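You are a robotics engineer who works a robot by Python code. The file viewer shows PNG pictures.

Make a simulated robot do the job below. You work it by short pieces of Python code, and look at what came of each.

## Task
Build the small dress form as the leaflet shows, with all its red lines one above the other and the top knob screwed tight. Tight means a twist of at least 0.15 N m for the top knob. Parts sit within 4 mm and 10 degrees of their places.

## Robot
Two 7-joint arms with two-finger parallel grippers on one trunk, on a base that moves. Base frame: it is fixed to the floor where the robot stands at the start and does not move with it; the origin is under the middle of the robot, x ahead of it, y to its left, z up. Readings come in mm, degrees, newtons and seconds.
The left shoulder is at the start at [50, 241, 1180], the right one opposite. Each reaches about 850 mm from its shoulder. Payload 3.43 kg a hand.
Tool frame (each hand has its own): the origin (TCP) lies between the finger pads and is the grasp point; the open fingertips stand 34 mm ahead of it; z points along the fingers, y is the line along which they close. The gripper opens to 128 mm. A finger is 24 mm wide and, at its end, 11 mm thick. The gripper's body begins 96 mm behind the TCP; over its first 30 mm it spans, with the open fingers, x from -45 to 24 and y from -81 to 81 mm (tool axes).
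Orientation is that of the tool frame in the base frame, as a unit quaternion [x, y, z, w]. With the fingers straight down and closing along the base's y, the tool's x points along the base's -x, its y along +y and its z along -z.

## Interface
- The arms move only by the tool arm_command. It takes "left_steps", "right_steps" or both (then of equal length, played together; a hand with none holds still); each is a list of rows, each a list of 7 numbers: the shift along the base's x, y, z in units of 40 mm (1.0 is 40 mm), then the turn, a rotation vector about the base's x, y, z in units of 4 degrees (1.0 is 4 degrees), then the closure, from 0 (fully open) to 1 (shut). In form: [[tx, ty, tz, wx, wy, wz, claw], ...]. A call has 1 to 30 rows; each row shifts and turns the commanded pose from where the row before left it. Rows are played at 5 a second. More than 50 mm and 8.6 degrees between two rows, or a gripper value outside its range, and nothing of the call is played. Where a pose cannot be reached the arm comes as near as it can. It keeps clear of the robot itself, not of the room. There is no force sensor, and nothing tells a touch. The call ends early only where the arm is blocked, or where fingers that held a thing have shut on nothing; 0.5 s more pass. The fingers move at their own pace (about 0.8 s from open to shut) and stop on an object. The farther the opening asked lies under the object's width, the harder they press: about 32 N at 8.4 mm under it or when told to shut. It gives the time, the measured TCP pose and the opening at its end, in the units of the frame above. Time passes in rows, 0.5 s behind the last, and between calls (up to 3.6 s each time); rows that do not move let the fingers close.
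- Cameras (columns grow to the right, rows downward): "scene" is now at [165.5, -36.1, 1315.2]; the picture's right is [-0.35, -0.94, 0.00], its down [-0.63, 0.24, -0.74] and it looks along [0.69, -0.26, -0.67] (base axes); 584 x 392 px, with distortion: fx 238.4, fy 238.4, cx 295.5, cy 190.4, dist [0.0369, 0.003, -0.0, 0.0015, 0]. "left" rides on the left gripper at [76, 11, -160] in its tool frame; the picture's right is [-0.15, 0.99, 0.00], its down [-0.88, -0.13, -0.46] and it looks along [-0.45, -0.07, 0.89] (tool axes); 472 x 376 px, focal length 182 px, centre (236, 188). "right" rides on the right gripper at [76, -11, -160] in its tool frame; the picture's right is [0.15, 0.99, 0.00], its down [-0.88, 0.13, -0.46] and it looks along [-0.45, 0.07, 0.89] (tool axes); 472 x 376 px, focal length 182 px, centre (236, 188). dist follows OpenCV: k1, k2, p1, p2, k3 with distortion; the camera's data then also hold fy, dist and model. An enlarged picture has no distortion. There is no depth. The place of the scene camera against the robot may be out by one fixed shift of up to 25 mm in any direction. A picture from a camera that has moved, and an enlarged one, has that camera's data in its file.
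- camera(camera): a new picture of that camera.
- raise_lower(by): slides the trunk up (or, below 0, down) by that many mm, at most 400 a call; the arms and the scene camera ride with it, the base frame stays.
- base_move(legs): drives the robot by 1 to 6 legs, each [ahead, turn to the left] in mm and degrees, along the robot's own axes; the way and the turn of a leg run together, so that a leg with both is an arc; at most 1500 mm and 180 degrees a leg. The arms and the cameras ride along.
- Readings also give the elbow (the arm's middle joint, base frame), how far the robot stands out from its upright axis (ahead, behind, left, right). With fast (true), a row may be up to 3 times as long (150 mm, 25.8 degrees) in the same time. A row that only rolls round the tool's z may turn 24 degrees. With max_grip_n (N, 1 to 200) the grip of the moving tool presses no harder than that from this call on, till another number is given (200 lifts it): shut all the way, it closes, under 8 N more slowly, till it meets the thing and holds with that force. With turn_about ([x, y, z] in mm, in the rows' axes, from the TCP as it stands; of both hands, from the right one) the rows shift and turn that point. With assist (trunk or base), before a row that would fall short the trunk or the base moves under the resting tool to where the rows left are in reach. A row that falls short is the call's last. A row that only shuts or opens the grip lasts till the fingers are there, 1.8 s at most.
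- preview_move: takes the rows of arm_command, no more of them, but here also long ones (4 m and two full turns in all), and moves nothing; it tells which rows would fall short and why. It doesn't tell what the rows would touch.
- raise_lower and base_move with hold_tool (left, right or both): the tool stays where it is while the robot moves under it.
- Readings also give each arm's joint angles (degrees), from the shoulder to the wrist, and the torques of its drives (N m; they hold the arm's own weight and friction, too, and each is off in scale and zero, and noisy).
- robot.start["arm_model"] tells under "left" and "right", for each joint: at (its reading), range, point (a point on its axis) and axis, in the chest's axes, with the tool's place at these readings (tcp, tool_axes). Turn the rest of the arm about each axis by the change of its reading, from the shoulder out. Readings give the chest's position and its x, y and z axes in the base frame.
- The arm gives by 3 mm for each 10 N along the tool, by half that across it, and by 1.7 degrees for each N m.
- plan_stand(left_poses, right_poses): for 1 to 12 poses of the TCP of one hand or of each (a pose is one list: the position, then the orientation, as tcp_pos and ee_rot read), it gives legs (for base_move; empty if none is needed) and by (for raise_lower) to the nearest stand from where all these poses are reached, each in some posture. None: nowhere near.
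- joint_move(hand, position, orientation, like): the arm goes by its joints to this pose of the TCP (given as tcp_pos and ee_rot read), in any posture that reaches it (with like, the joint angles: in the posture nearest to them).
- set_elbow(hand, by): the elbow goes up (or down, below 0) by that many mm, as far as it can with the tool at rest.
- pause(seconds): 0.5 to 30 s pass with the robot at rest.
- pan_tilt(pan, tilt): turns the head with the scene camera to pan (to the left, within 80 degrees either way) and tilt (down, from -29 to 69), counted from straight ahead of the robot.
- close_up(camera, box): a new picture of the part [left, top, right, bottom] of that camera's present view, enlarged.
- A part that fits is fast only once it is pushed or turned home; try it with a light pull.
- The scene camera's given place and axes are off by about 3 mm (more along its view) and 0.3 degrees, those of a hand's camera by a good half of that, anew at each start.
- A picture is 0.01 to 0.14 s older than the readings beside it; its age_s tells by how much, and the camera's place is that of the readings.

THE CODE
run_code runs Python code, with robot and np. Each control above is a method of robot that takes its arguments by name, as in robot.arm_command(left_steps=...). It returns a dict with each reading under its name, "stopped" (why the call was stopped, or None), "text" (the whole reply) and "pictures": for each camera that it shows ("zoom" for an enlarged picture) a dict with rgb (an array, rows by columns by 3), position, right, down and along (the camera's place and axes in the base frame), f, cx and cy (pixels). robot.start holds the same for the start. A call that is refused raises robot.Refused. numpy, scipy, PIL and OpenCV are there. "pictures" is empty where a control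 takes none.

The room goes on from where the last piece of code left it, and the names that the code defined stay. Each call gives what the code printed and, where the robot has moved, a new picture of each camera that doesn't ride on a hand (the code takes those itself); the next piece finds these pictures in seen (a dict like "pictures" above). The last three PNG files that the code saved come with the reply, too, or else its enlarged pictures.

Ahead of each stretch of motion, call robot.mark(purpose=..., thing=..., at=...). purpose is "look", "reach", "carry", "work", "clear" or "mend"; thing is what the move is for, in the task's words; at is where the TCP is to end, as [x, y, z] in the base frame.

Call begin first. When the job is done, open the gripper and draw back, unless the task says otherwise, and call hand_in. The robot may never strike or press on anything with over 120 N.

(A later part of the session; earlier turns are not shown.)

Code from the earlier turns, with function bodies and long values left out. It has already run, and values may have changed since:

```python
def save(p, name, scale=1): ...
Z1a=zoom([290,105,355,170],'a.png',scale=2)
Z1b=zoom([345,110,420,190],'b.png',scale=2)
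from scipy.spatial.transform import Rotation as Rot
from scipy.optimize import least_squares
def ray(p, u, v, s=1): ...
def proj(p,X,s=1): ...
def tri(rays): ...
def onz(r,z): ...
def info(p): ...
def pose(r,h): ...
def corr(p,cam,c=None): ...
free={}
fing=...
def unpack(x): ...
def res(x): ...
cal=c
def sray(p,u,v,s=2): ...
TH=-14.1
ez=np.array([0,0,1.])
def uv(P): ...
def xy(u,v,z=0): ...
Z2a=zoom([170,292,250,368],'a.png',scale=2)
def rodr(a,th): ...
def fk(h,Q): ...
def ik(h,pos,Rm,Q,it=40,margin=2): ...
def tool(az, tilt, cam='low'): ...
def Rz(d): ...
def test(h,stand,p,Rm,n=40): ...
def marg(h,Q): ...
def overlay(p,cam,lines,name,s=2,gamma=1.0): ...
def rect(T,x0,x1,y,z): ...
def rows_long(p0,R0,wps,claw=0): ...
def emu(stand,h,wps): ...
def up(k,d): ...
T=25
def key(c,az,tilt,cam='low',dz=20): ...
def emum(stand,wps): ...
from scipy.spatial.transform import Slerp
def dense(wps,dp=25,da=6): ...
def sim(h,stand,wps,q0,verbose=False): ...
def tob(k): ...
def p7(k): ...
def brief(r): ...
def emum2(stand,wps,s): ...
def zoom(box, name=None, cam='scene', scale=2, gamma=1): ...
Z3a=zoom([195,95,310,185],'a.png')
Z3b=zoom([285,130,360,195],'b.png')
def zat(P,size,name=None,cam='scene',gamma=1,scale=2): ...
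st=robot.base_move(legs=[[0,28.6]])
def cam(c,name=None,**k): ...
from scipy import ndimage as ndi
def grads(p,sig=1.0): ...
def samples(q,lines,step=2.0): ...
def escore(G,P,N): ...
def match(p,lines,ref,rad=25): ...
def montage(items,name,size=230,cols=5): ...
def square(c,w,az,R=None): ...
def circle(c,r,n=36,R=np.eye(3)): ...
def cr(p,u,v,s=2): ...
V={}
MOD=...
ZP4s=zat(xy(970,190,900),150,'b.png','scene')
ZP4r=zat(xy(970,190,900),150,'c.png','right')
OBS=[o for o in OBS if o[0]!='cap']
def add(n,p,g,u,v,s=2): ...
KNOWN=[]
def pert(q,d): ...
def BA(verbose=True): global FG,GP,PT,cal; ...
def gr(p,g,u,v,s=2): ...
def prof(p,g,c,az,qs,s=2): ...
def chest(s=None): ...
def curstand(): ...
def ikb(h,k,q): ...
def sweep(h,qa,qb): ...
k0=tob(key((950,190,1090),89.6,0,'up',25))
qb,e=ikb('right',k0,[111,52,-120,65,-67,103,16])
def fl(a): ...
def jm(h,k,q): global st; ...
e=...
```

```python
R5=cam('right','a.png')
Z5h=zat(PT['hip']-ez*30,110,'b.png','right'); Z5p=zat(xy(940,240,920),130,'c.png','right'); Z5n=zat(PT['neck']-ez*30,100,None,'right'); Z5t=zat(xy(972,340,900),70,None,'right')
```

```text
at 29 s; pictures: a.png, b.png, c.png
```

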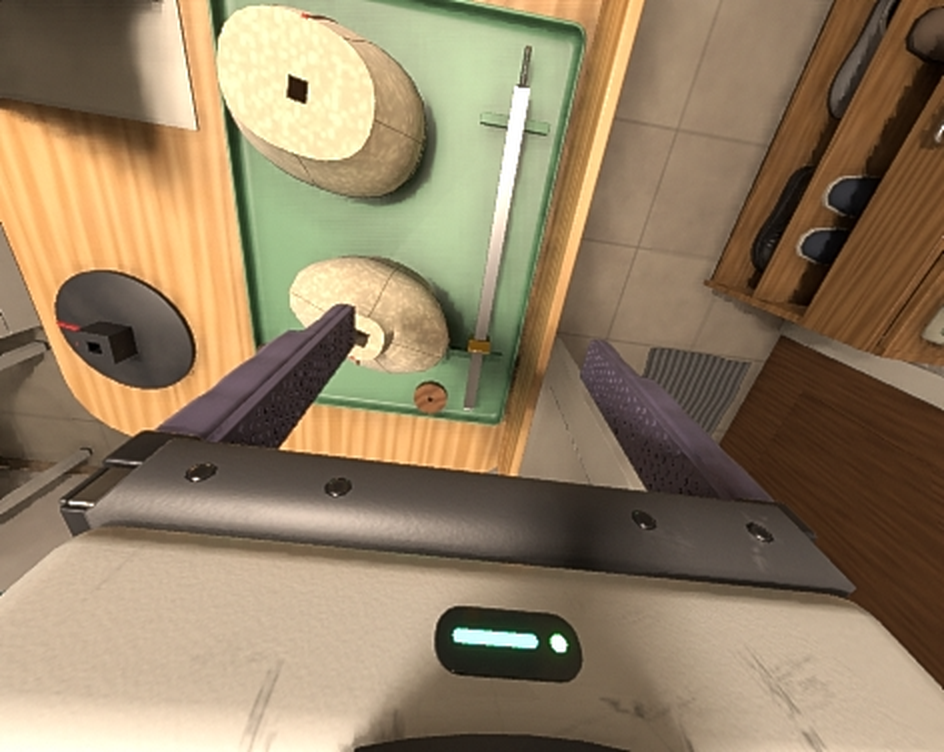

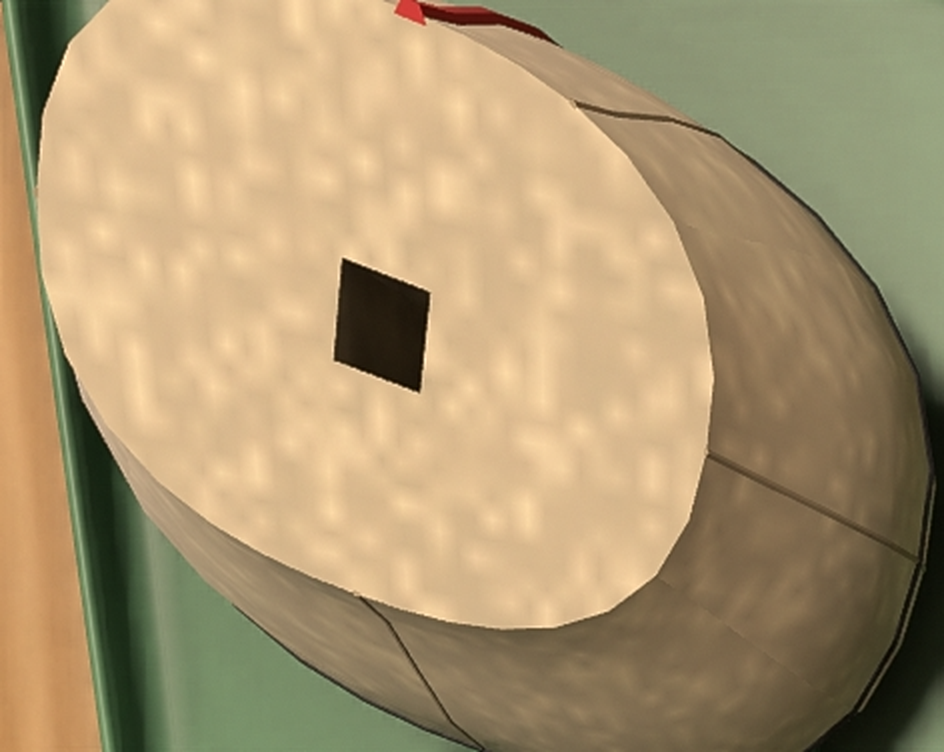

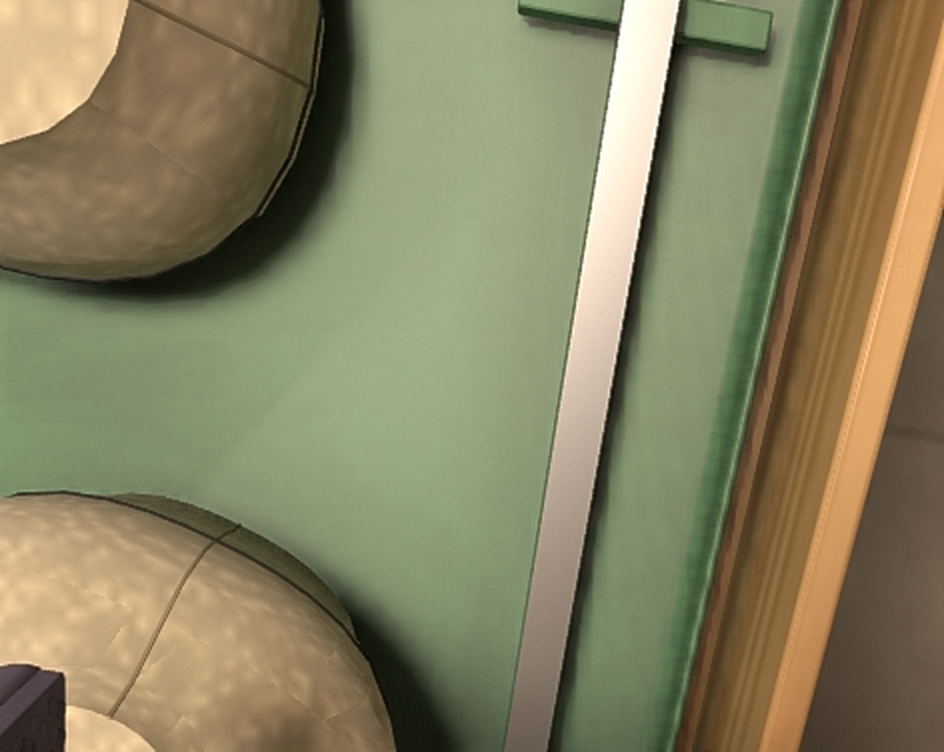

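```python
Z5s=zat(PT['sock'],80,None,'right'); Z5c=zat(xy(950,75,900),70,None,'right'); Z5f=zoom([130,0,220,60],None,'right')
items=[]
for n,p in (('hip',Z5h),('sock',Z5s),('cap',Z5c)):
    q,P=match(p,MOD[n](PT[n]),PT[n],rad=30); OBS.append((n,p,'R5',q)); items.append((p,P)); print(n,onz(ray(corr(p,'right'),*q),PT[n][2])-PT[n])
BA()
for q in [(616,40),(675,40),(510,740),(549,740)]: print(uv(onz(gr(Z5p,'R5',*q),906.3)))
print('hip front',prof(Z5h,'R5',PT['hip'],65,[(412,10),(495,17),(545,38)]))
print('hip side',prof(Z5h,'R5',PT['hip'],-25,[(708,455),(921,560)]))
print('hip band',[ (Rz(-65)@(onz(gr(Z5h,'R5',*q),913.5)-PT['hip'])).round(1) for q in [(600,66),(720,135),(820,218),(876,290),(921,560),(860,712),(482,748)]])
print('hip top',[ (Rz(-65)@(onz(gr(Z5h,'R5',*q),PT['hip'][2])-PT['hip'])).round(1) for q in [(412,10),(708,455),(358,594),(343,258),(431,293),(420,393),(334,360)]])
print('chest back',[ (Rz(-57)@(onz(gr(Z5p,'R5',*q),z)-PT['neck'])).round(1) for q,z in [((217,541),935.8),((241,524),882),((190,572),952),((116,713),992)]])
overlay(Z5t,'right',[],'a.png');overlay(Z5c,'right',[],'b.png'); overlay(Z5f,'right',[],'c.png')
```

```text
hip [-2.34  1.18  0.  ]
sock [-2.54  0.49  0.  ]
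cap [-1.63  1.08  0.  ]
{'scene': array([ 7.46,  5.25,  3.45, -0.03,  0.08,  0.43, -0.24,  2.81, -7.18]), 'left': array([ 2.32,  0.21, -1.82,  0.06, -0.07, -0.1 ]), 'right': array([-1.92, -1.54,  1.51, -0.  ,  0.23, -0.02])} [11.44 64.89 33.27] [ 0.94 -1.51  0.01] 48.09059828241732 133
ball [ 745.6  -107.75  911.33] [749.38  77.13 911.33] [0.52 0.47 1.  ]
cap [ 904.41 -188.67  893.09] [923.12  37.34 893.09] [0.51 0.49 1.04]
colA [ 960.13 -111.54  913.16] [958.38 125.72 913.16] [0.95 0.75 1.45]
colB [ 982.21 -116.59  911.86] [981.02 126.21 911.86] [1.01 0.77 1.48]
colC [ 978.58 -127.47  912.74] [980.15 114.77 912.74] [0.99 0.74 1.46]
colD [ 957.23 -122.48  912.75] [958.23 114.41 912.75] [0.94 0.73 1.43]
endA [ 944.2  -197.11  906.83] [963.78  38.85 906.83] [0.65 0.52 1.12]
hip [872.19  98.36 978.72] [821.95 307.88 978.72] [0.56 0.52 0.98]
neck [ 880.95  -62.48 1008.63] [ 869.63  154.02 1008.63] [0.51 0.47 0.94]
shA [1029.67  106.97  899.76] [972.58 354.59 899.76] [6.05 5.58 5.33]
shB [1038.79  102.45  901.18] [982.53 352.43 901.18] [6.18 5.54 5.32]
sock [579.27 -73.05 924.76] [579.61  70.27 924.76] [0.49 0.48 0.92]
[964.08 314.19 906.3 ]
[977.56 316.12 906.3 ]
[964.9  143.49 906.3 ]
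[976.06 145.06 906.3 ]
hip front [(37.1, 979.3), (45.9, 950.5), (50.2, 929.3)]
hip side [(50.3, 982.3), (78.3, 933.9)]
hip band [array([ 52.8,  -3.9, -65.2]), array([ 50.5, -25.4, -65.2]), array([ 45.2, -44.6, -65.2]), array([ 38.5, -56.7, -65.2]), array([  1.1, -75.6, -65.2]), array([-28. , -70.9, -65.2]), array([-59.2,   0. , -65.2])]
hip top [array([37.2,  0.2,  0. ]), array([  0.2, -49.4,   0. ]), array([-36.1,  -0.5,   0. ]), array([6.3, 6.3, 0. ]), array([ 6.4, -6.4,  0. ]), array([-6.4, -6.4,  0. ]), array([-6.5,  6.3,  0. ])]
chest back [array([ 42.7,   0.1, -72.8]), array([  36.3,    0.4, -126.6]), array([ 37.3,   1.8, -56.6]), array([ 13. ,   1.3, -16.6])]
at 29 s; pictures: a.png, b.png, c.png
```

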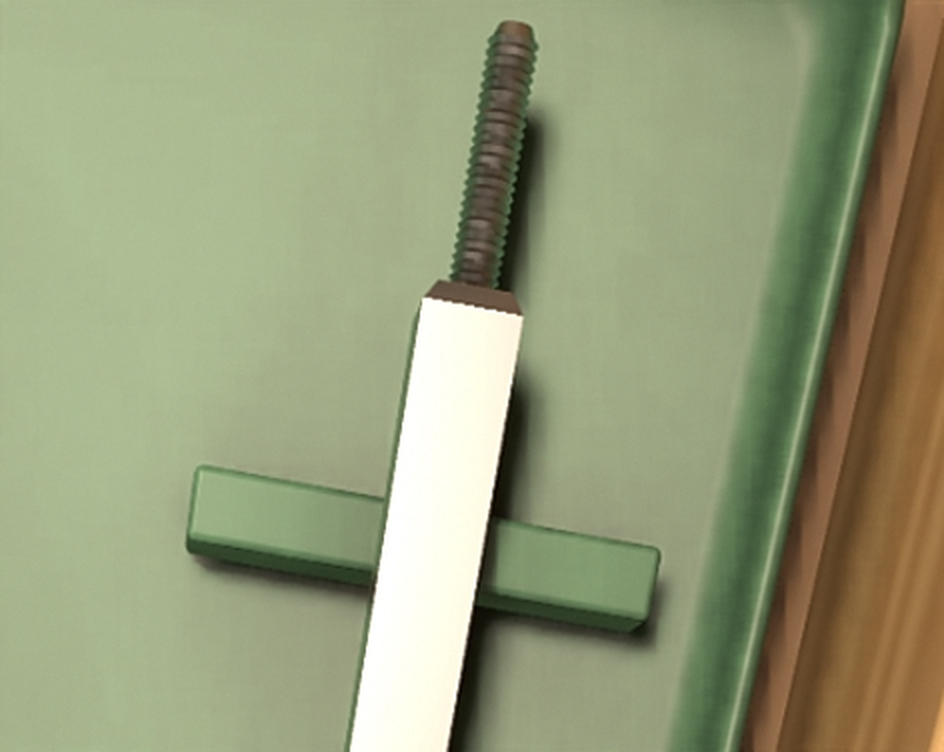

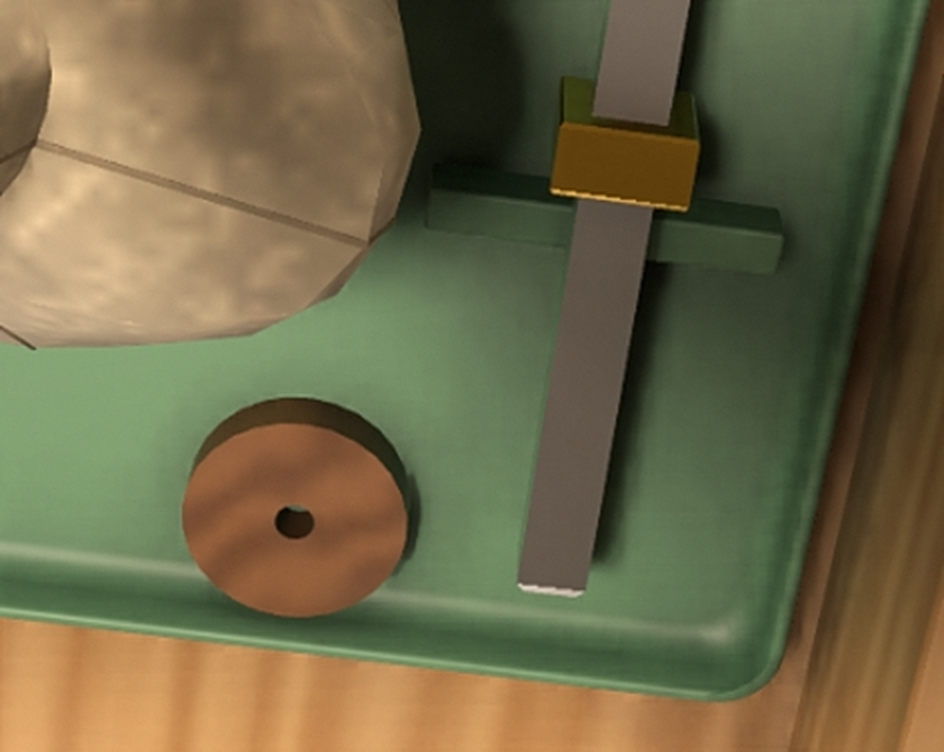

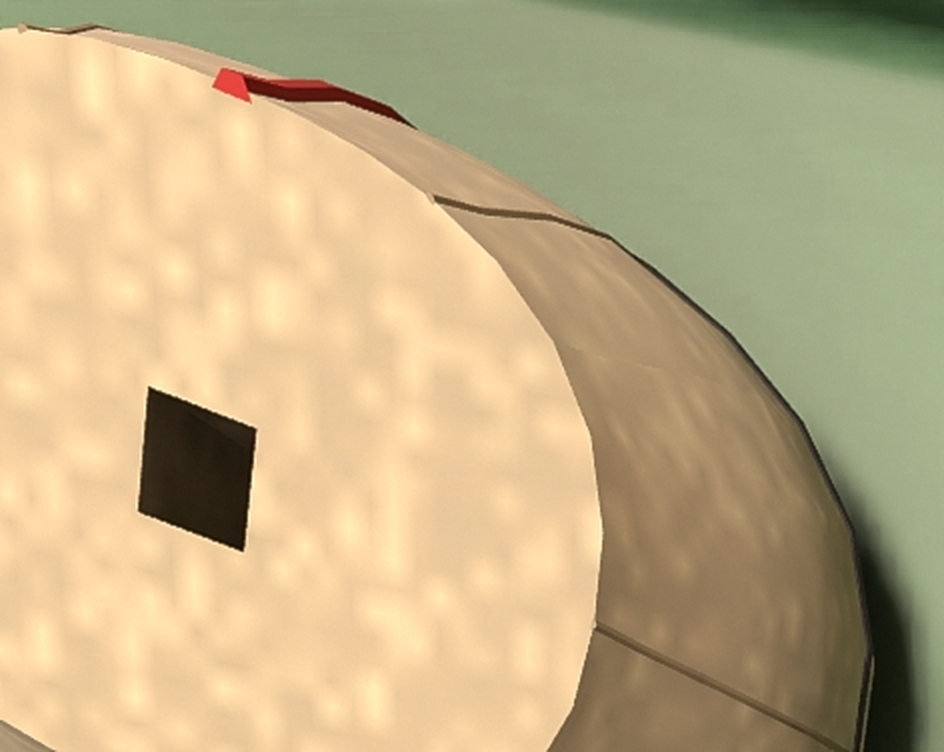

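```python
def cur(h): 
    p,R=pose(st,h); return p,R.as_matrix()
CLAW={'left':0.0,'right':0.0}
def mkrows(h,wps,claw=None,v=36,w=7.5,start=None,smooth=2.0,cl_span=(0,1),ramp=2):
    start=start or cur(h); pts=[start]+list(wps); D=[];
    for (p,R),(q,S) in zip(pts[:-1],pts[1:]):
        D.append(max(np.linalg.norm(q-p)/v,np.degrees(Rot.from_matrix(S@R.T).magnitude())/w,1e-3))
    Tk=np.r_[0,np.cumsum(D)]; tt=np.linspace(0,Tk[-1],600)
    P=np.stack([np.interp(tt,Tk,[k[0][i] for k in pts]) for i in range(3)],1)
    Qn=Slerp(Tk,Rot.from_matrix([k[1] for k in pts]))(tt).as_quat()
    for i in range(1,len(Qn)):
        if Qn[i]@Qn[i-1]<0: Qn[i]*=-1
    A=np.c_[P,Qn]
    if len(wps)>1 and smooth:
        m=int(min(250,smooth/2/(tt[1]))); 
        if m>0:
            E=np.r_[2*A[0]-A[m:0:-1],A,2*A[-1]-A[-2:-m-2:-1]]; A=ndi.uniform_filter1d(E,2*m+1,axis=0)[m:-m]
    n=1
    while True:
        i=np.arange(n); sp=np.minimum(1,np.minimum(i+1,n-i)/(ramp+1))
        if sp.sum()>=Tk[-1]: break
        n+=1
    ts=np.r_[0,np.cumsum(sp)/sp.sum()*Tk[-1]]
    B=np.stack([np.interp(ts,tt,A[:,i]) for i in range(7)],1); Rr=Rot.from_quat(B[:,3:])
    c0=CLAW[h]; c1=c0 if claw is None else claw; rows=[]
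    for i in range(n):
        f=np.clip(((i+1)/n-cl_span[0])/(cl_span[1]-cl_span[0]),0,1)
        rows.append(fl((B[i+1,:3]-B[i,:3])/40)+fl(np.degrees((Rr[i+1]*Rr[i].inv()).as_rotvec())/4)+[float(c0+(c1-c0)*f)])
    return rows
def show(h):
    p,R=cur(h); Rt=Rz(-TH)@R
    print(h,'t',st['time_s'],'stop',st['stopped'],'uv',uv(p),'z',Rt[:,2].round(3).tolist(),'y',Rt[:,1].round(3).tolist(),'open',st[h+'_opening'],'\n  q',st[h+'_joint angles'],'tq',st[h+'_joint torques'],'elb',uv(st[h+'_elbow']).round(),'chest',st['chest position'])
def play(h,rows,check=True,**kw):
    global st
    for i in range(0,len(rows),30):
        ch=rows[i:i+30]
        if check:
            t=robot.preview_move(**{h+'_steps':ch})['text']
            if 'every row' not in t: raise RuntimeError(t)
        st=robot.arm_command(**{h+'_steps':ch},**kw); CLAW[h]=ch[-1][6]
        if st['stopped']: show(h); raise RuntimeError(st['text'])
    show(h)
def go(h,wps,claw=None,kw={},**k): play(h,mkrows(h,wps,claw,**k),**kw)
def rel(h,d,claw=None,**k):
    p,R=cur(h); go(h,[(p+np.array(d,float),R)],claw,**k)
def grip(h,c,**kw): play(h,[[0,0,0,0,0,0,float(c)]],check=False,**kw)
def op(mm): return 1-mm/128
def kb(*a,**k): return tob(key(*a,**k))
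def pv(h,wps): return robot.preview_move(**{h+'_steps':rows_long(*pose(st,h),wps)})['text'][:200]
PG=kb((970.3,200,901),89.8,-20,'up',22)
SU,SV=uv(PT['sock'])[:2]; AZ=161.8-TH
Wp=[up(PG,90),PG,up(PG,150),kb((820,170,1150),150,20,'up',22),kb((SU,SV,1110),AZ,70,'up',22),kb((SU,SV,1055),AZ,70,'up',22),kb((640,80,1080),176,60,'up',25),kb((720,160,1100),176,10,'up',25),kb((780,230,1080),260,0,'low',25),
 kb((830,300,1020),169,T,'low',22),kb((821,304,910),169,T,'low',22),kb((817,305,1100),169,T,'low',22),kb((720,150,1265),220,T,'low',22),kb((SU,SV,1275),AZ+90,T,'low',22),kb((SU,SV,1005),AZ+90,T,'low',22)]
print(pv('right',Wp))
```

```text
every row is in reach
at 29 s; pictures: scene
```

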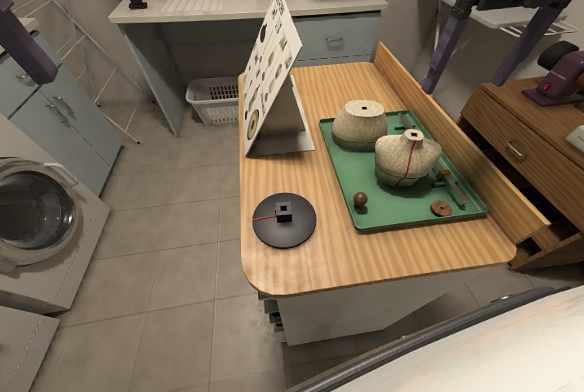

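```python
robot.mark(purpose='reach',thing='pole',at=fl(PG[0]))
go('right',[up(PG,75),up(PG,1)],claw=op(38),cl_span=(0,.3),v=28,w=5)
R6=cam('right','a.png'); Z6=zoom([190,110,300,220],'b.png','right')
```

```text
right t 31.0 stop None uv [970.2  209.05 921.8 ] z [-0.001, -0.344, -0.939] y [1.0, -0.002, -0.001] open 38.5 
  q [90.0, 47.3, -116.1, 39.2, -69.2, 93.9, 0.2] tq [9.84, 0.24, 4.41, -2.16, -0.06, 0.26, 0.06] elb [ 954.   -3. 1222.] chest [451.9, -483.4, 1229.1]
at 31 s; pictures: scene, a.png, b.png
```

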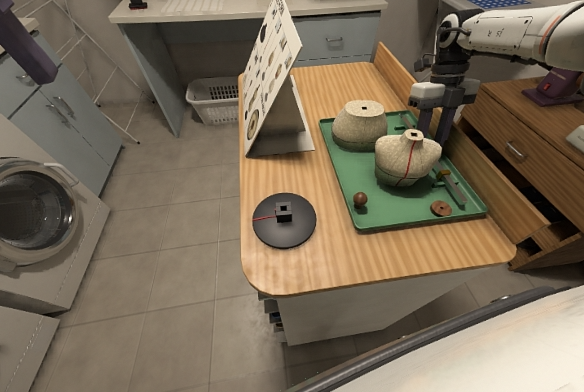

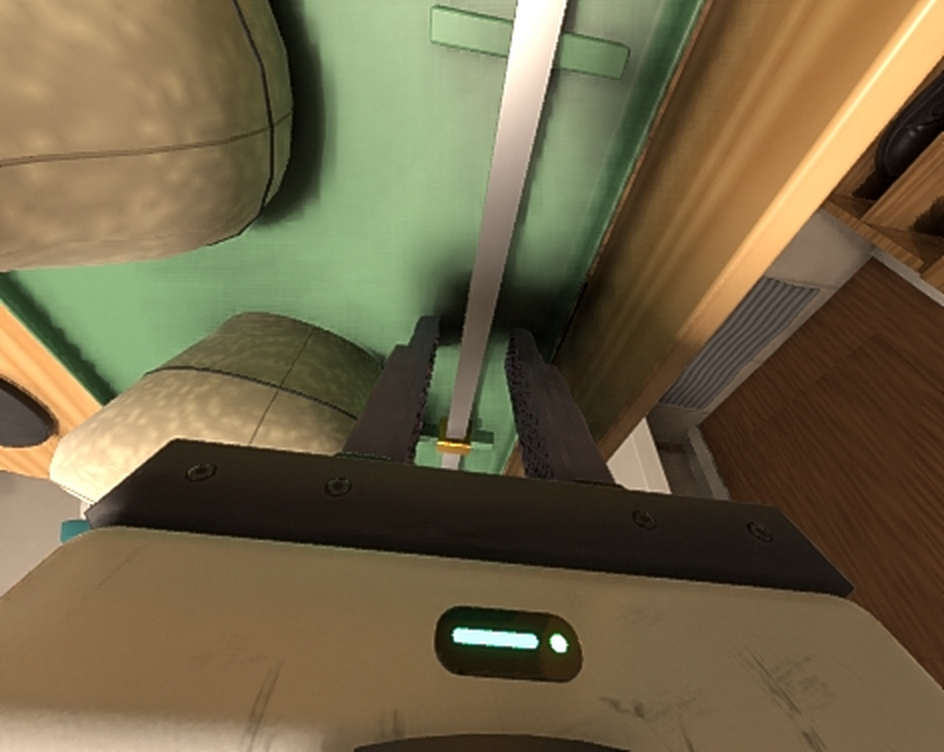

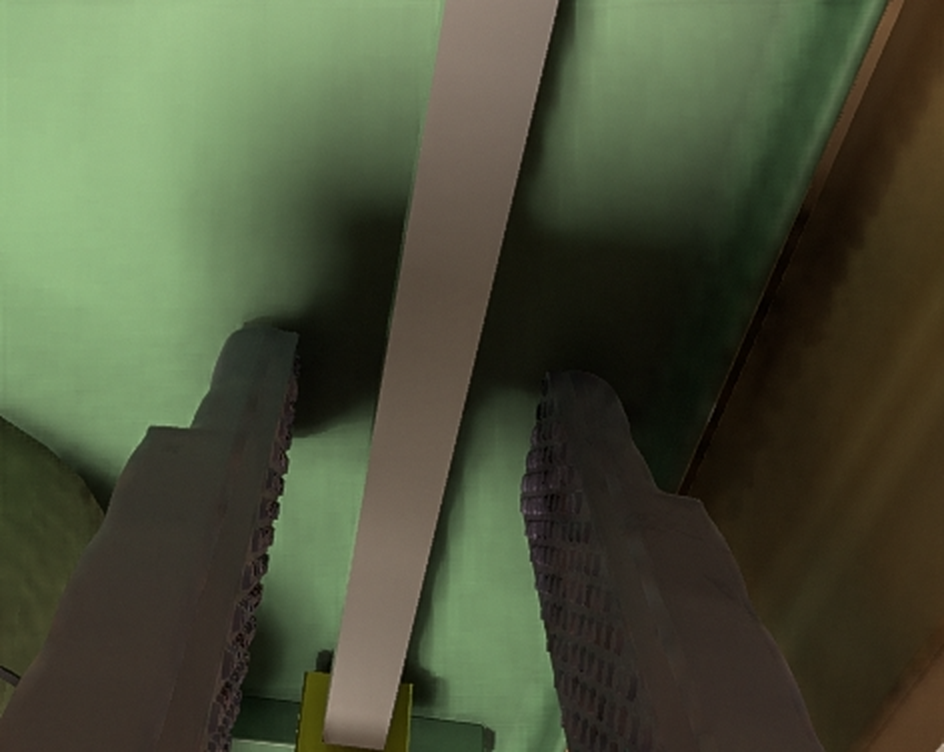

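```python
grip('right',1.0)
p,R=cur('right')
POLE_B=R.T@(xy(969.8,36.3,901)-p); POLE_T=R.T@(xy(970.8,372,901)-p); print(POLE_B,POLE_T)
def trace(h,rows,pts,every=2):
    p,R=cur(h)
    for i,r in enumerate(rows):
        p=p+np.array(r[:3])*40; R=Rot.from_rotvec(np.radians(np.array(r[3:6])*4)).as_matrix()@R
        if i%every==0 or i==len(rows)-1: print(i,*[uv(p+R@np.array(x,float)).round() for x in pts])
Rf=Rz(TH)@tool(AZ,70,'up'); POLE_B[1]=0;POLE_T[1]=0
PI=(PT['sock']+ez*14-Rf@POLE_B,Rf)
wps=[up((p,R),120),kb((900,190,1130),120,0,'up',22),kb((730,130,1150),160,45,'up',22),up(PI,30),PI]
rows=mkrows('right',wps,smooth=4); print(len(rows)); trace('right',rows,[POLE_B,POLE_T,[0,0,-236]]); print(robot.preview_move(right_steps=rows[:30])['text'])
Z6b=zoom([190,110,300,220],'b.png','right')
```

```text
right t 31.7 stop None uv [969.94 208.47 922.7 ] z [-0.001, -0.344, -0.939] y [1.0, -0.002, -0.001] open 11.3 
  q [89.9, 47.3, -116.1, 39.0, -69.2, 93.9, 0.1] tq [9.99, -0.1, 4.2, -2.44, -0.03, 0.31, 0.01] elb [ 954.   -3. 1222.] chest [451.8, -483.5, 1229.1]
[-154.21    0.17   79.58] [161.02   0.61 -35.85]
24
0 [970.  36. 913.] [970. 372. 913.] [ 970.  290. 1156.]
2 [970.  36. 969.] [969. 372. 970.] [ 969.  289. 1213.]
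4 [ 972.   35. 1020.] [ 944.  369. 1039.] [ 956.  274. 1277.]
6 [ 977.   39. 1046.] [ 891.  358. 1106.] [ 929.  239. 1331.]
8 [ 974.   50. 1060.] [ 832.  335. 1168.] [ 907.  198. 1372.]
10 [ 952.   63. 1053.] [ 779.  301. 1213.] [ 900.  156. 1387.]
12 [ 914.   75. 1032.] [ 734.  261. 1245.] [ 901.  120. 1380.]
14 [ 868.   88. 1014.] [ 697.  217. 1274.] [ 903.   91. 1364.]
16 [ 809.   99. 1001.] [ 667.  171. 1296.] [ 900.   72. 1339.]
18 [730.  97. 987.] [ 634.  128. 1307.] [ 882.   60. 1301.]
20 [640.  82. 971.] [ 601.   92. 1304.] [ 850.   54. 1251.]
22 [589.  72. 944.] [ 583.   74. 1280.] [ 827.   53. 1202.]
23 [580.  70. 939.] [ 580.   70. 1274.] [ 823.   53. 1192.]
every row is in reach
at 32 s; pictures: scene, b.png
```

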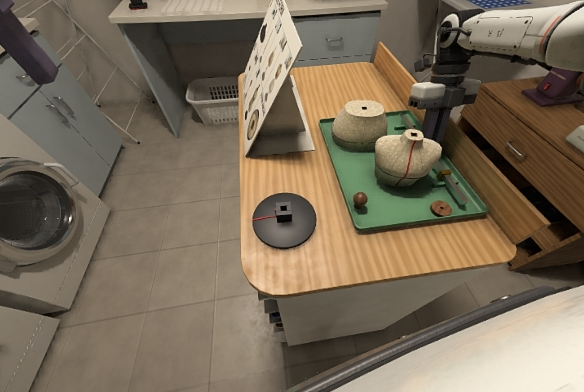

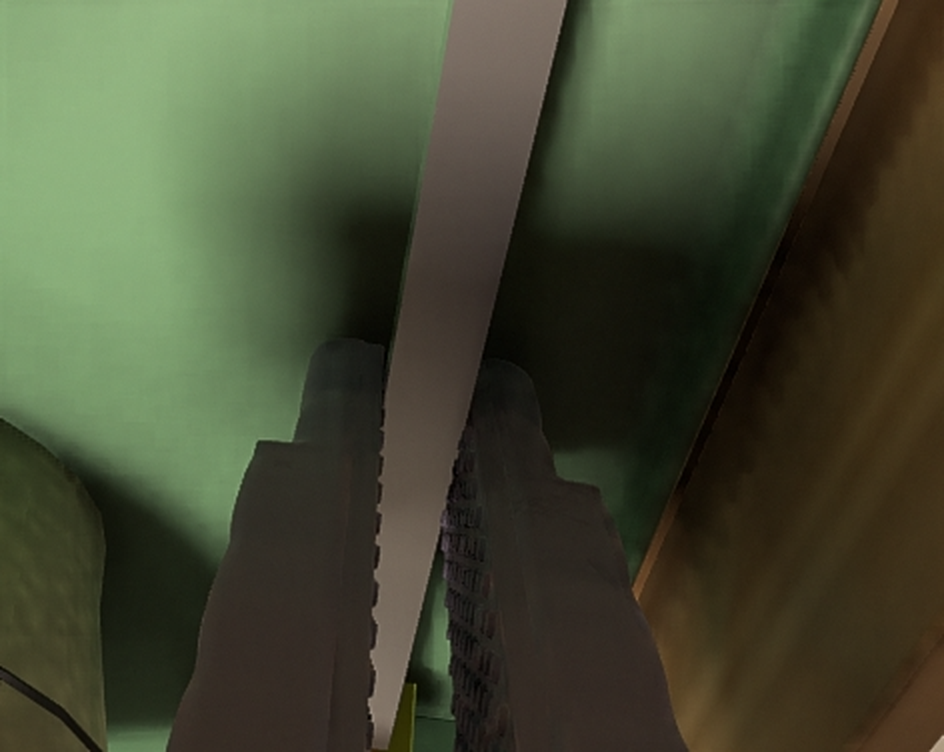

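```python
robot.mark(purpose='carry',thing='pole',at=fl(PI[0]-ez*44))
wps=[up(cur('right'),120),kb((895,200,1135),120,0,'up',22),kb((720,135,1170),160,45,'up',22),up(PI,35),PI]
go('right',wps,smooth=4)
Z7s=zat(PT['sock']+ez*15,70,'a.png','scene',gamma=.7); Z7l=zat(PT['sock']+ez*15,60,'b.png','left',gamma=.7); L7=cam('left','c.png')
```

```text
right t 36.9 stop None uv [ 601.15   68.   1109.5 ] z [-0.937, 0.069, -0.341] y [0.077, 0.997, -0.008] open 11.3 
  q [98.0, 78.5, -106.9, 124.6, -30.1, 29.9, -70.5] tq [6.21, -0.73, 7.77, 0.94, 0.65, -0.24, 0.04] elb [1064. -125. 1234.] chest [452.1, -482.4, 1231.0]
at 37 s; pictures: scene, a.png, b.png, c.png
```

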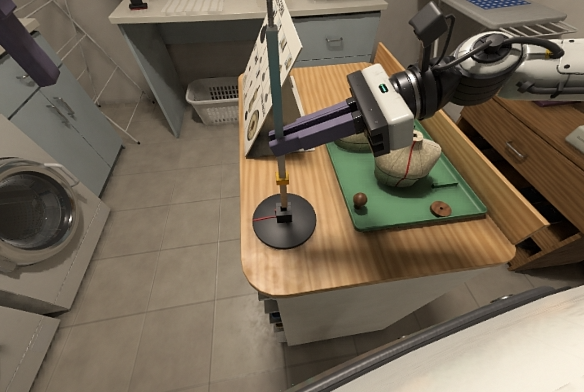

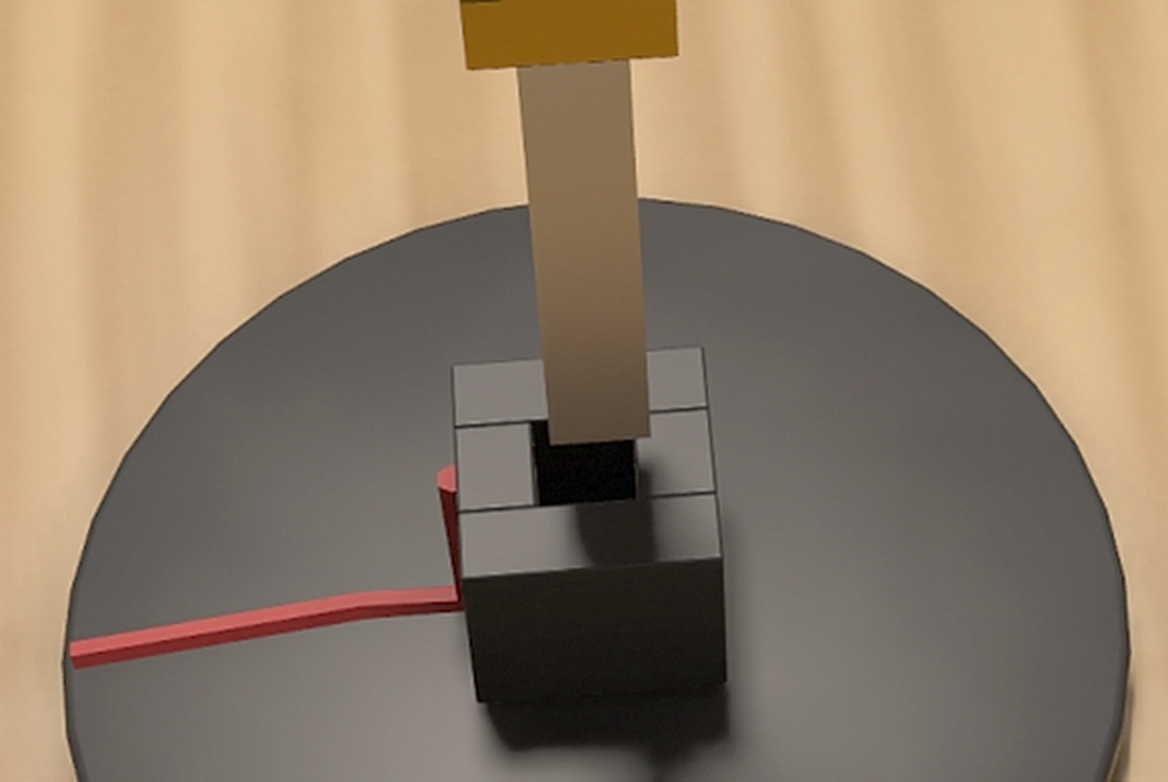

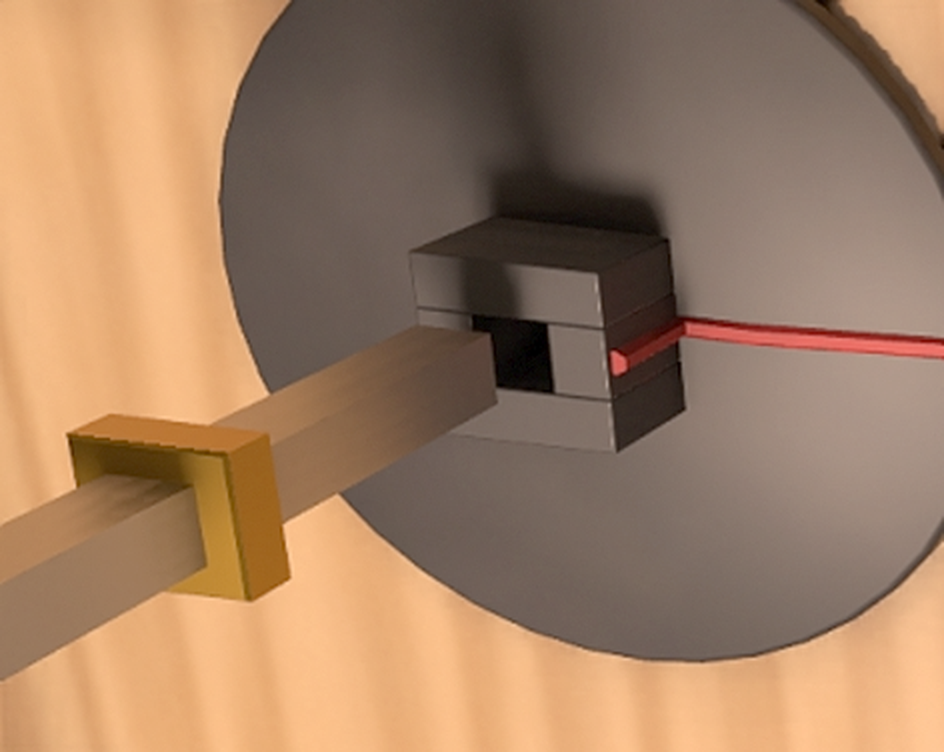

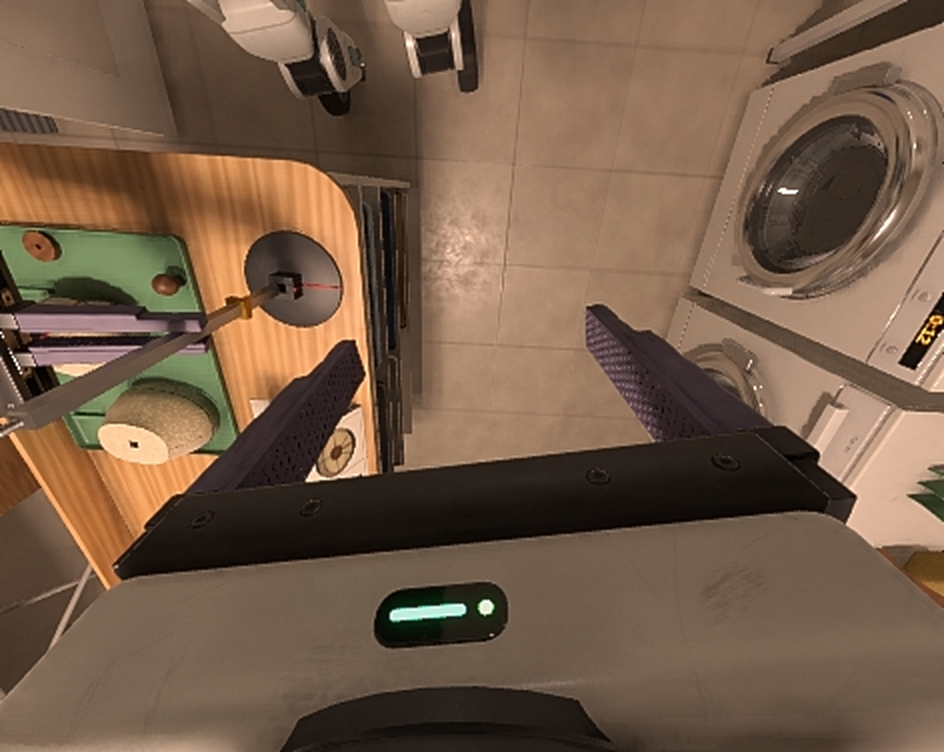

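```python
def anchor(p,pairs,s=2):
    # corrected camera, turned so that known 3D points fall on their pixels
    q=corr(p,p['cam']); A=[];B=[]
    for P,px in pairs:
        o,d=ray(q,*px,s); t=np.array(P)-o; A.append(d);B.append(t/np.linalg.norm(t))
    w=np.cross(np.mean(A,0),np.mean(B,0)); return pert(q,np.r_[0,0,0,np.degrees(w)])
sq=square(PT['sock'],31.6,-18.2)  # (+,+),(-,+),(-,-),(+,-)
A7s=anchor(Z7s,[(sq[0],(702,348)),(sq[1],(453,366)),(sq[2],(463,578)),(sq[3],(722,558))])
A7l=anchor(Z7l,[(sq[3],(411,253)),(sq[2],(597,273)),(sq[1],(617,452))])
RS=Rz(-18.2)
for a,b in [((552,444),(490,334)),((651,436),(416,325)),((467,69),(268,433)),((678,55),(108,414))]:
    P,e=tri([ray(A7s,*a,2),ray(A7l,*b,2)]); print(RS.T@(P-PT['sock']),e)
p,R=cur('right'); print('pred',RS.T@(p+R@POLE_B-PT['sock']),RS.T@(p+R@POLE_T-PT['sock']))
top=p+R@POLE_T-ez*25
Z7t=zat(top,60,'a.png','scene',gamma=.7); Z7u=zat(top,70,'b.png','left',gamma=.7)
```

```text
[-3.75 -7.55 15.37] [0.03, 0.03]
[ 8.16 -7.75 15.87] [0.07, 0.07]
[ -9.04 -12.18  92.71] [0.15, 0.15]
[ 12.96 -12.48  93.17] [0.31, 0.31]
pred [-0.52 -2.01 12.63] [  0.39   0.72 348.32]
at 37 s; pictures: a.png, b.png
```

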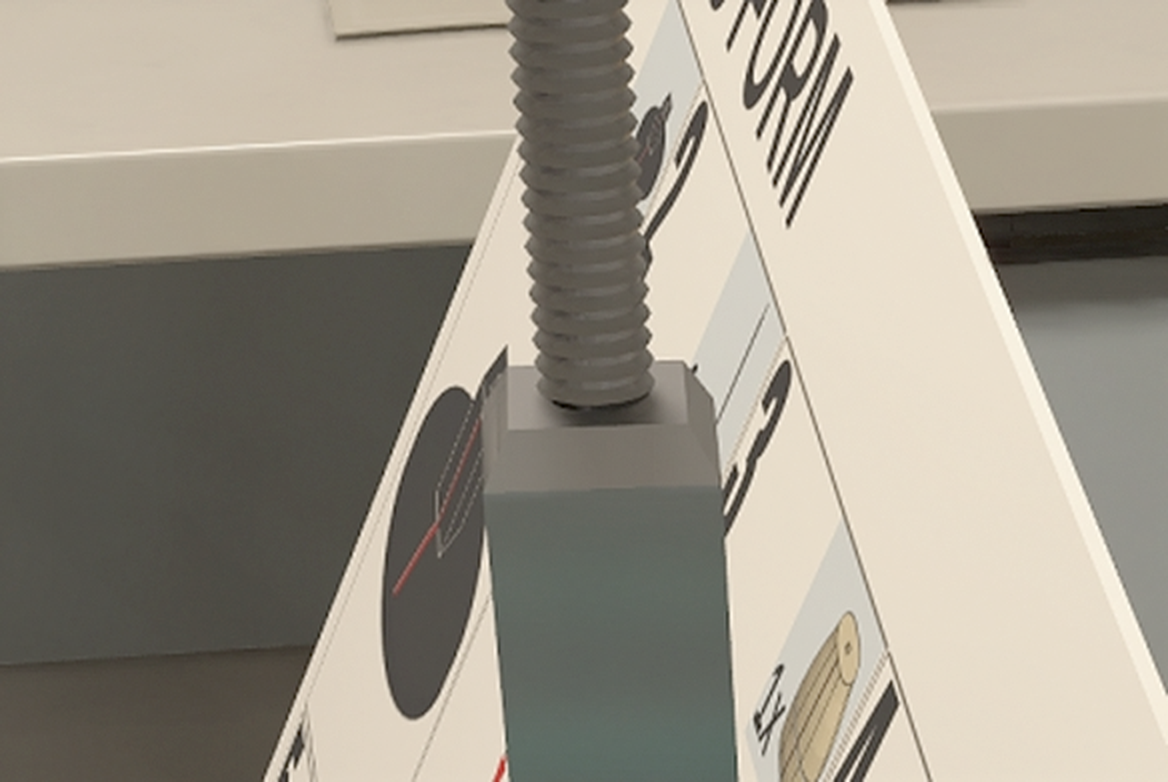

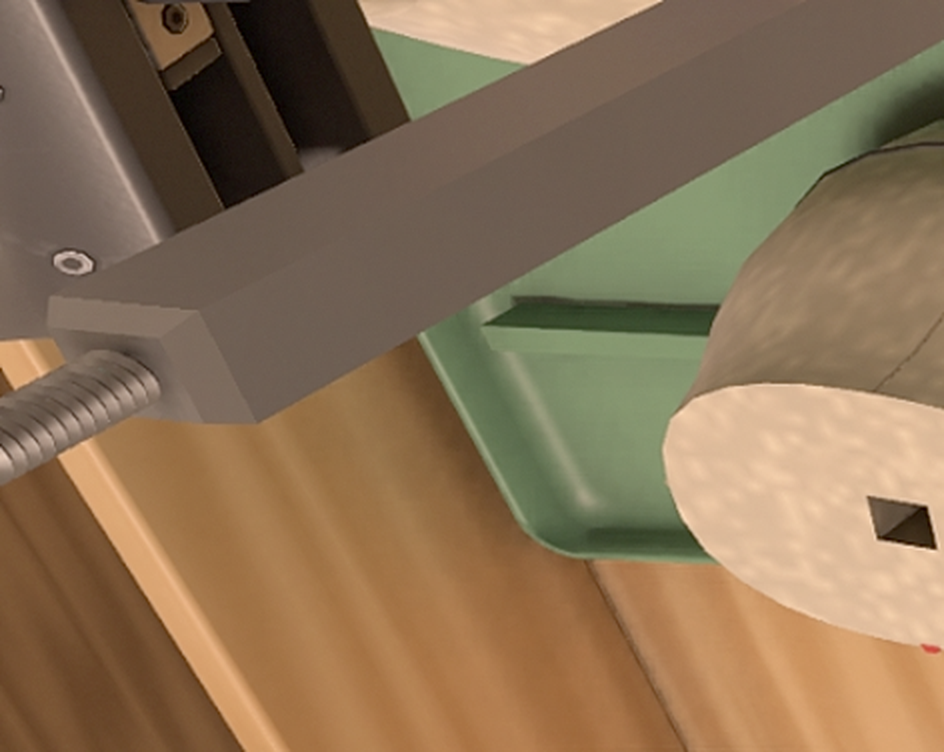

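```python
TT=[]
for a,b in [((487,493),(198,311)),((721,485),(50,296))]:
    P,e=tri([cr(Z7t,*a),cr(Z7u,*b)]); TT.append(RS.T@(P-PT['sock'])); print(TT[-1],e)
topc=np.mean(TT,0)+[0,6,0]; botc=np.array([2.2,-1.65,15.6])
ax=RS@(topc-botc); ax/=np.linalg.norm(ax); w=np.cross(ax,ez); print(topc,np.degrees(w))
p,R=cur('right'); B=PT['sock']+RS@botc
dR=Rz(0.6)@Rot.from_rotvec(w).as_matrix()
assert np.degrees(np.linalg.norm(w))<1.5
tg=(PT['sock']+ez*6+dR@(p-B),dR@R)
go('right',[tg],v=8)
Z8s=zat(PT['sock']+ez*15,70,'a.png','scene',gamma=.7); Z8l=zat(PT['sock']+ez*15,60,'b.png','left',gamma=.7)
```

```text
[ -4.7   -5.81 321.43] [0.43, 0.43]
[  7.05  -6.   321.53] [0.5, 0.5]
[  1.17   0.1  321.48] [ 0.37  0.08 -0.  ]
right t 37.9 stop None uv [ 599.91   69.23 1100.8 ] z [-0.94, 0.056, -0.337] y [0.059, 0.998, 0.001] open 11.3 
  q [95.1, 77.4, -106.1, 123.2, -27.6, 30.0, -75.3] tq [5.66, -0.82, 8.4, 0.81, 0.73, -0.19, -0.03] elb [1056. -120. 1233.] chest [452.2, -482.3, 1231.0]
at 38 s; pictures: scene, a.png, b.png
```

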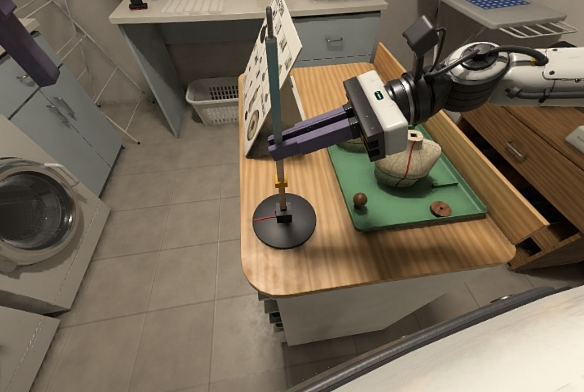

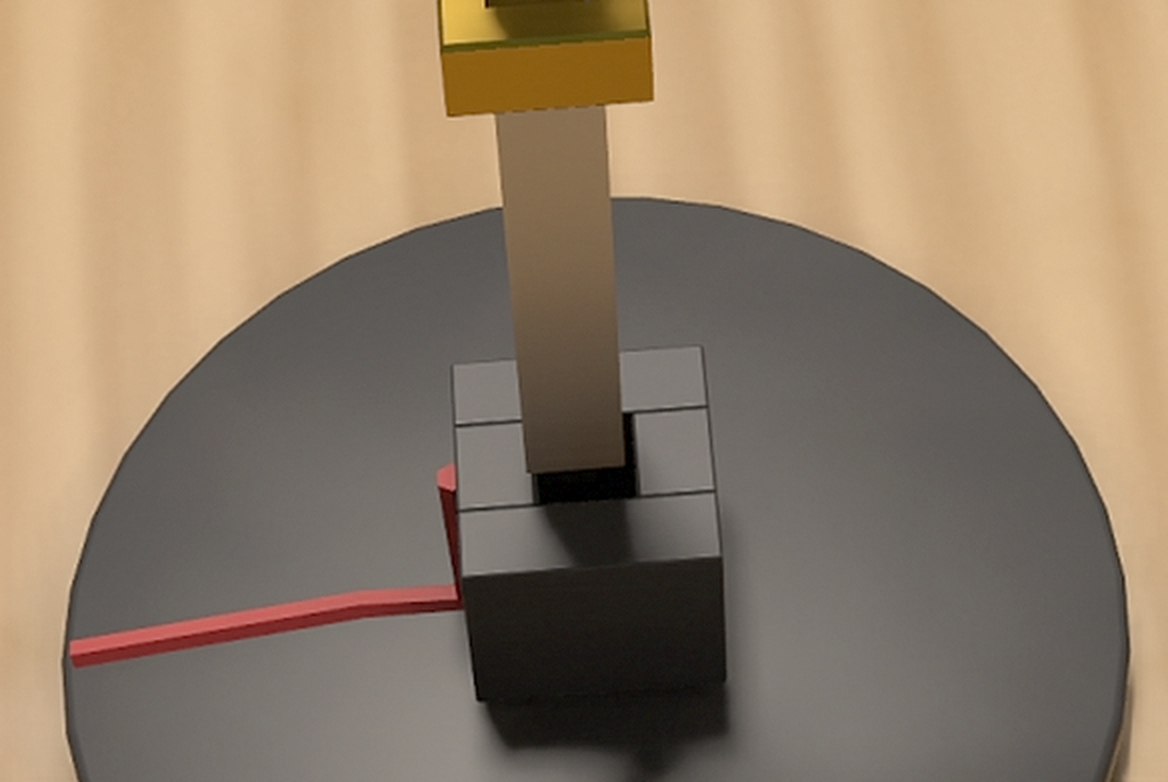

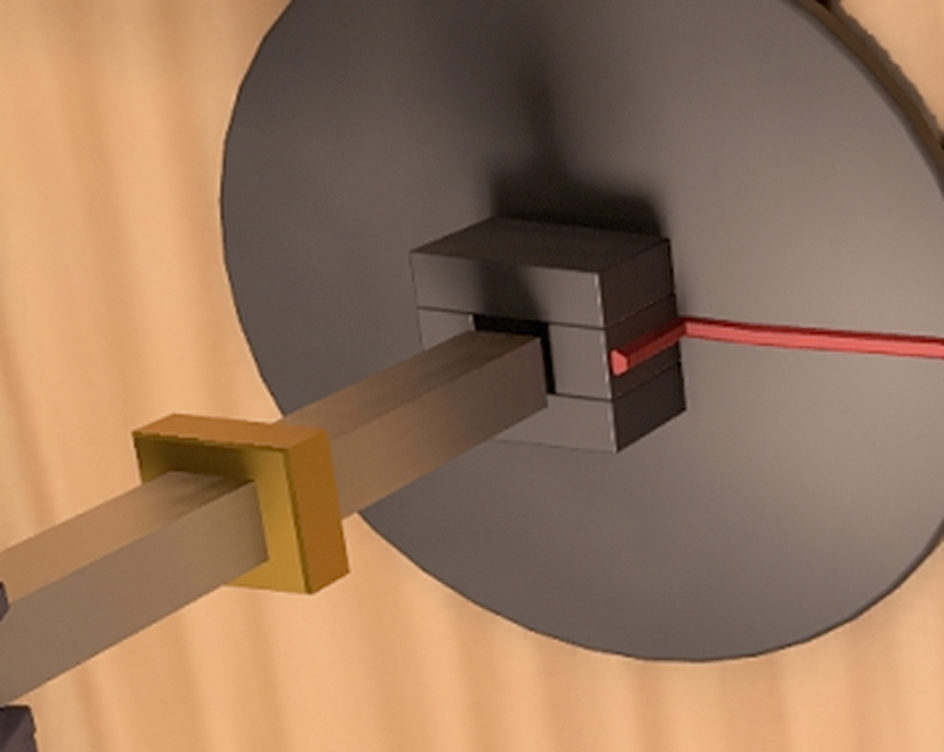

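```python
A8s=anchor(Z8s,[(sq[0],(701,347)),(sq[1],(453,365)),(sq[2],(463,577)),(sq[3],(722,557))])
A8l=anchor(Z8l,[(sq[3],(412,253)),(sq[2],(597,273)),(sq[1],(617,452))])
E=[]
for a,b in [((527,474),(541,338)),((625,467),(469,330)),((448,116),(328,431)),((653,100),(173,414))]:
    P,e=tri([ray(A8s,*a,2),ray(A8l,*b,2)]); E.append(RS.T@(P-PT['sock'])); print(E[-1],e)
off=np.mean(E[:2],0)+[0,6,0]; print(off)
p,R=cur('right'); d=-RS@np.array([off[0],off[1],0])*0.9
go('right',[(p+d-ez*1.5,R),(p+d-ez*11,R)],v=3.5,smooth=0,ramp=1)
Z9s=zat(PT['sock']+ez*15,70,'a.png','scene',gamma=.7,scale=1); Z9l=zat(PT['sock']+ez*15,60,'b.png','left',gamma=.7,scale=1)
```

```text
[-7.14 -4.81  4.96] [0.01, 0.01]
[ 4.91 -4.8   5.03] [0.12, 0.12]
[-11.64  -9.88  82.11] [0.11, 0.11]
[10.23 -9.98 82.69] [0.24, 0.24]
[-1.12  1.2   5.  ]
right t 39.4 stop None uv [ 599.91   68.   1088.8 ] z [-0.94, 0.053, -0.337] y [0.056, 0.998, 0.001] open 11.3 
  q [93.1, 77.4, -106.1, 123.1, -26.9, 29.4, -77.9] tq [5.56, -0.47, 8.36, 0.91, 0.87, -0.23, -0.06] elb [1060. -121. 1230.] chest [452.2, -482.3, 1231.0]
at 39 s; pictures: scene, a.png, b.png
```

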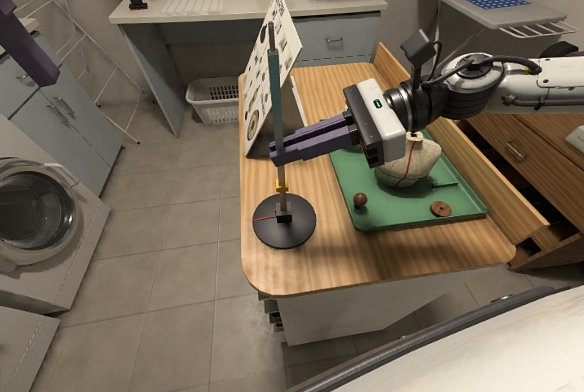

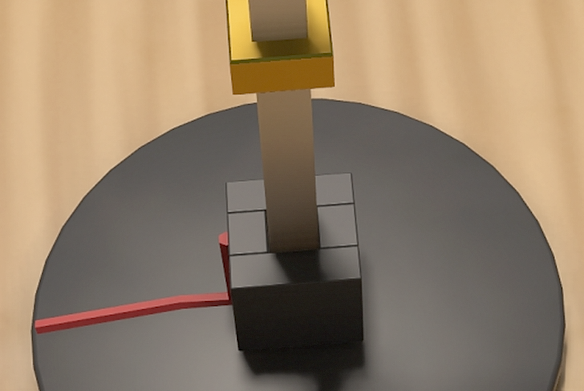

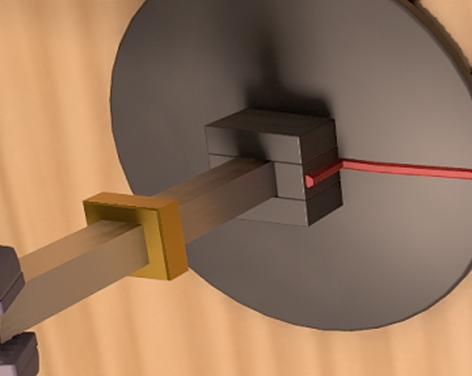

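```python
def force(h,s0,s1=None,at=(0,0,22)):
    s1=s1 or st; c,Rc=chest(s1); t,R,P,A=fk(h,np.array(s1[h+'_joint angles'])); pt=t[0]+R[0]@np.array(at,float)
    J=np.cross(A[0],pt-P[0])/1000; d=np.array(s1[h+'_joint torques'])-np.array(s0[h+'_joint torques']); W=1/np.array([.4,.4,.35,.35,.1,.1,.1])
    return -uv(Rc@np.linalg.lstsq(J*W[:,None],d*W,rcond=None)[0])
sA=st
rel('right',[0,0,-21],v=6,ramp=1); print('F on hand',force('right',sA))
Z9s=zat(PT['sock']+ez*15,70,'a.png','scene',gamma=.7,scale=1)
```

```text
right t 40.7 stop None uv [ 600.57   66.61 1068.7 ] z [-0.94, 0.052, -0.337] y [0.055, 0.998, 0.002] open 11.3 
  q [89.0, 76.6, -105.7, 122.0, -25.0, 28.3, -82.8] tq [5.59, -0.09, 8.31, 1.44, 0.8, -0.15, -0.02] elb [1055. -119. 1223.] chest [452.2, -482.3, 1231.0]
F on hand [-0.73  0.52 -0.16]
at 41 s; pictures: scene, a.png
```

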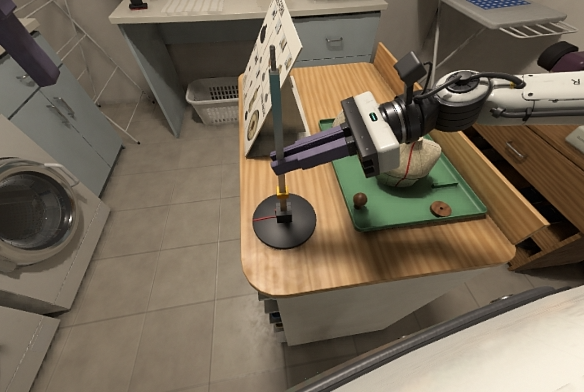

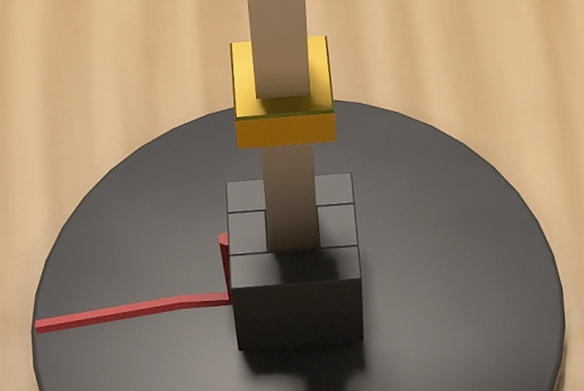

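```python
sA=st
robot.mark(purpose='work',thing='pole',at=fl(cur('right')[0]-ez*4))
for i in range(4):
    play('right',[[0,0,-3/40,0,0,0,1.0]]); F_=force('right',sA); print('F',F_)
    if F_[2]>4: break
Z9s=zat(PT['sock']+ez*15,70,'a.png','scene',gamma=.7,scale=2); Z9l=zat(PT['sock']+ez*15,60,'b.png','left',gamma=.7,scale=2)
```

```text
right t 41.3 stop None uv [ 599.55   67.8  1066.  ] z [-0.941, 0.055, -0.334] y [0.058, 0.998, 0.002] open 11.3 
  q [88.3, 76.6, -105.4, 121.8, -24.4, 28.2, -83.8] tq [4.69, -0.08, 5.1, 0.97, -0.06, 0.06, 0.03] elb [1054. -115. 1225.] chest [452.1, -482.7, 1231.1]
F [-0.37  0.18  6.37]
at 41 s; pictures: scene, a.png, b.png
```

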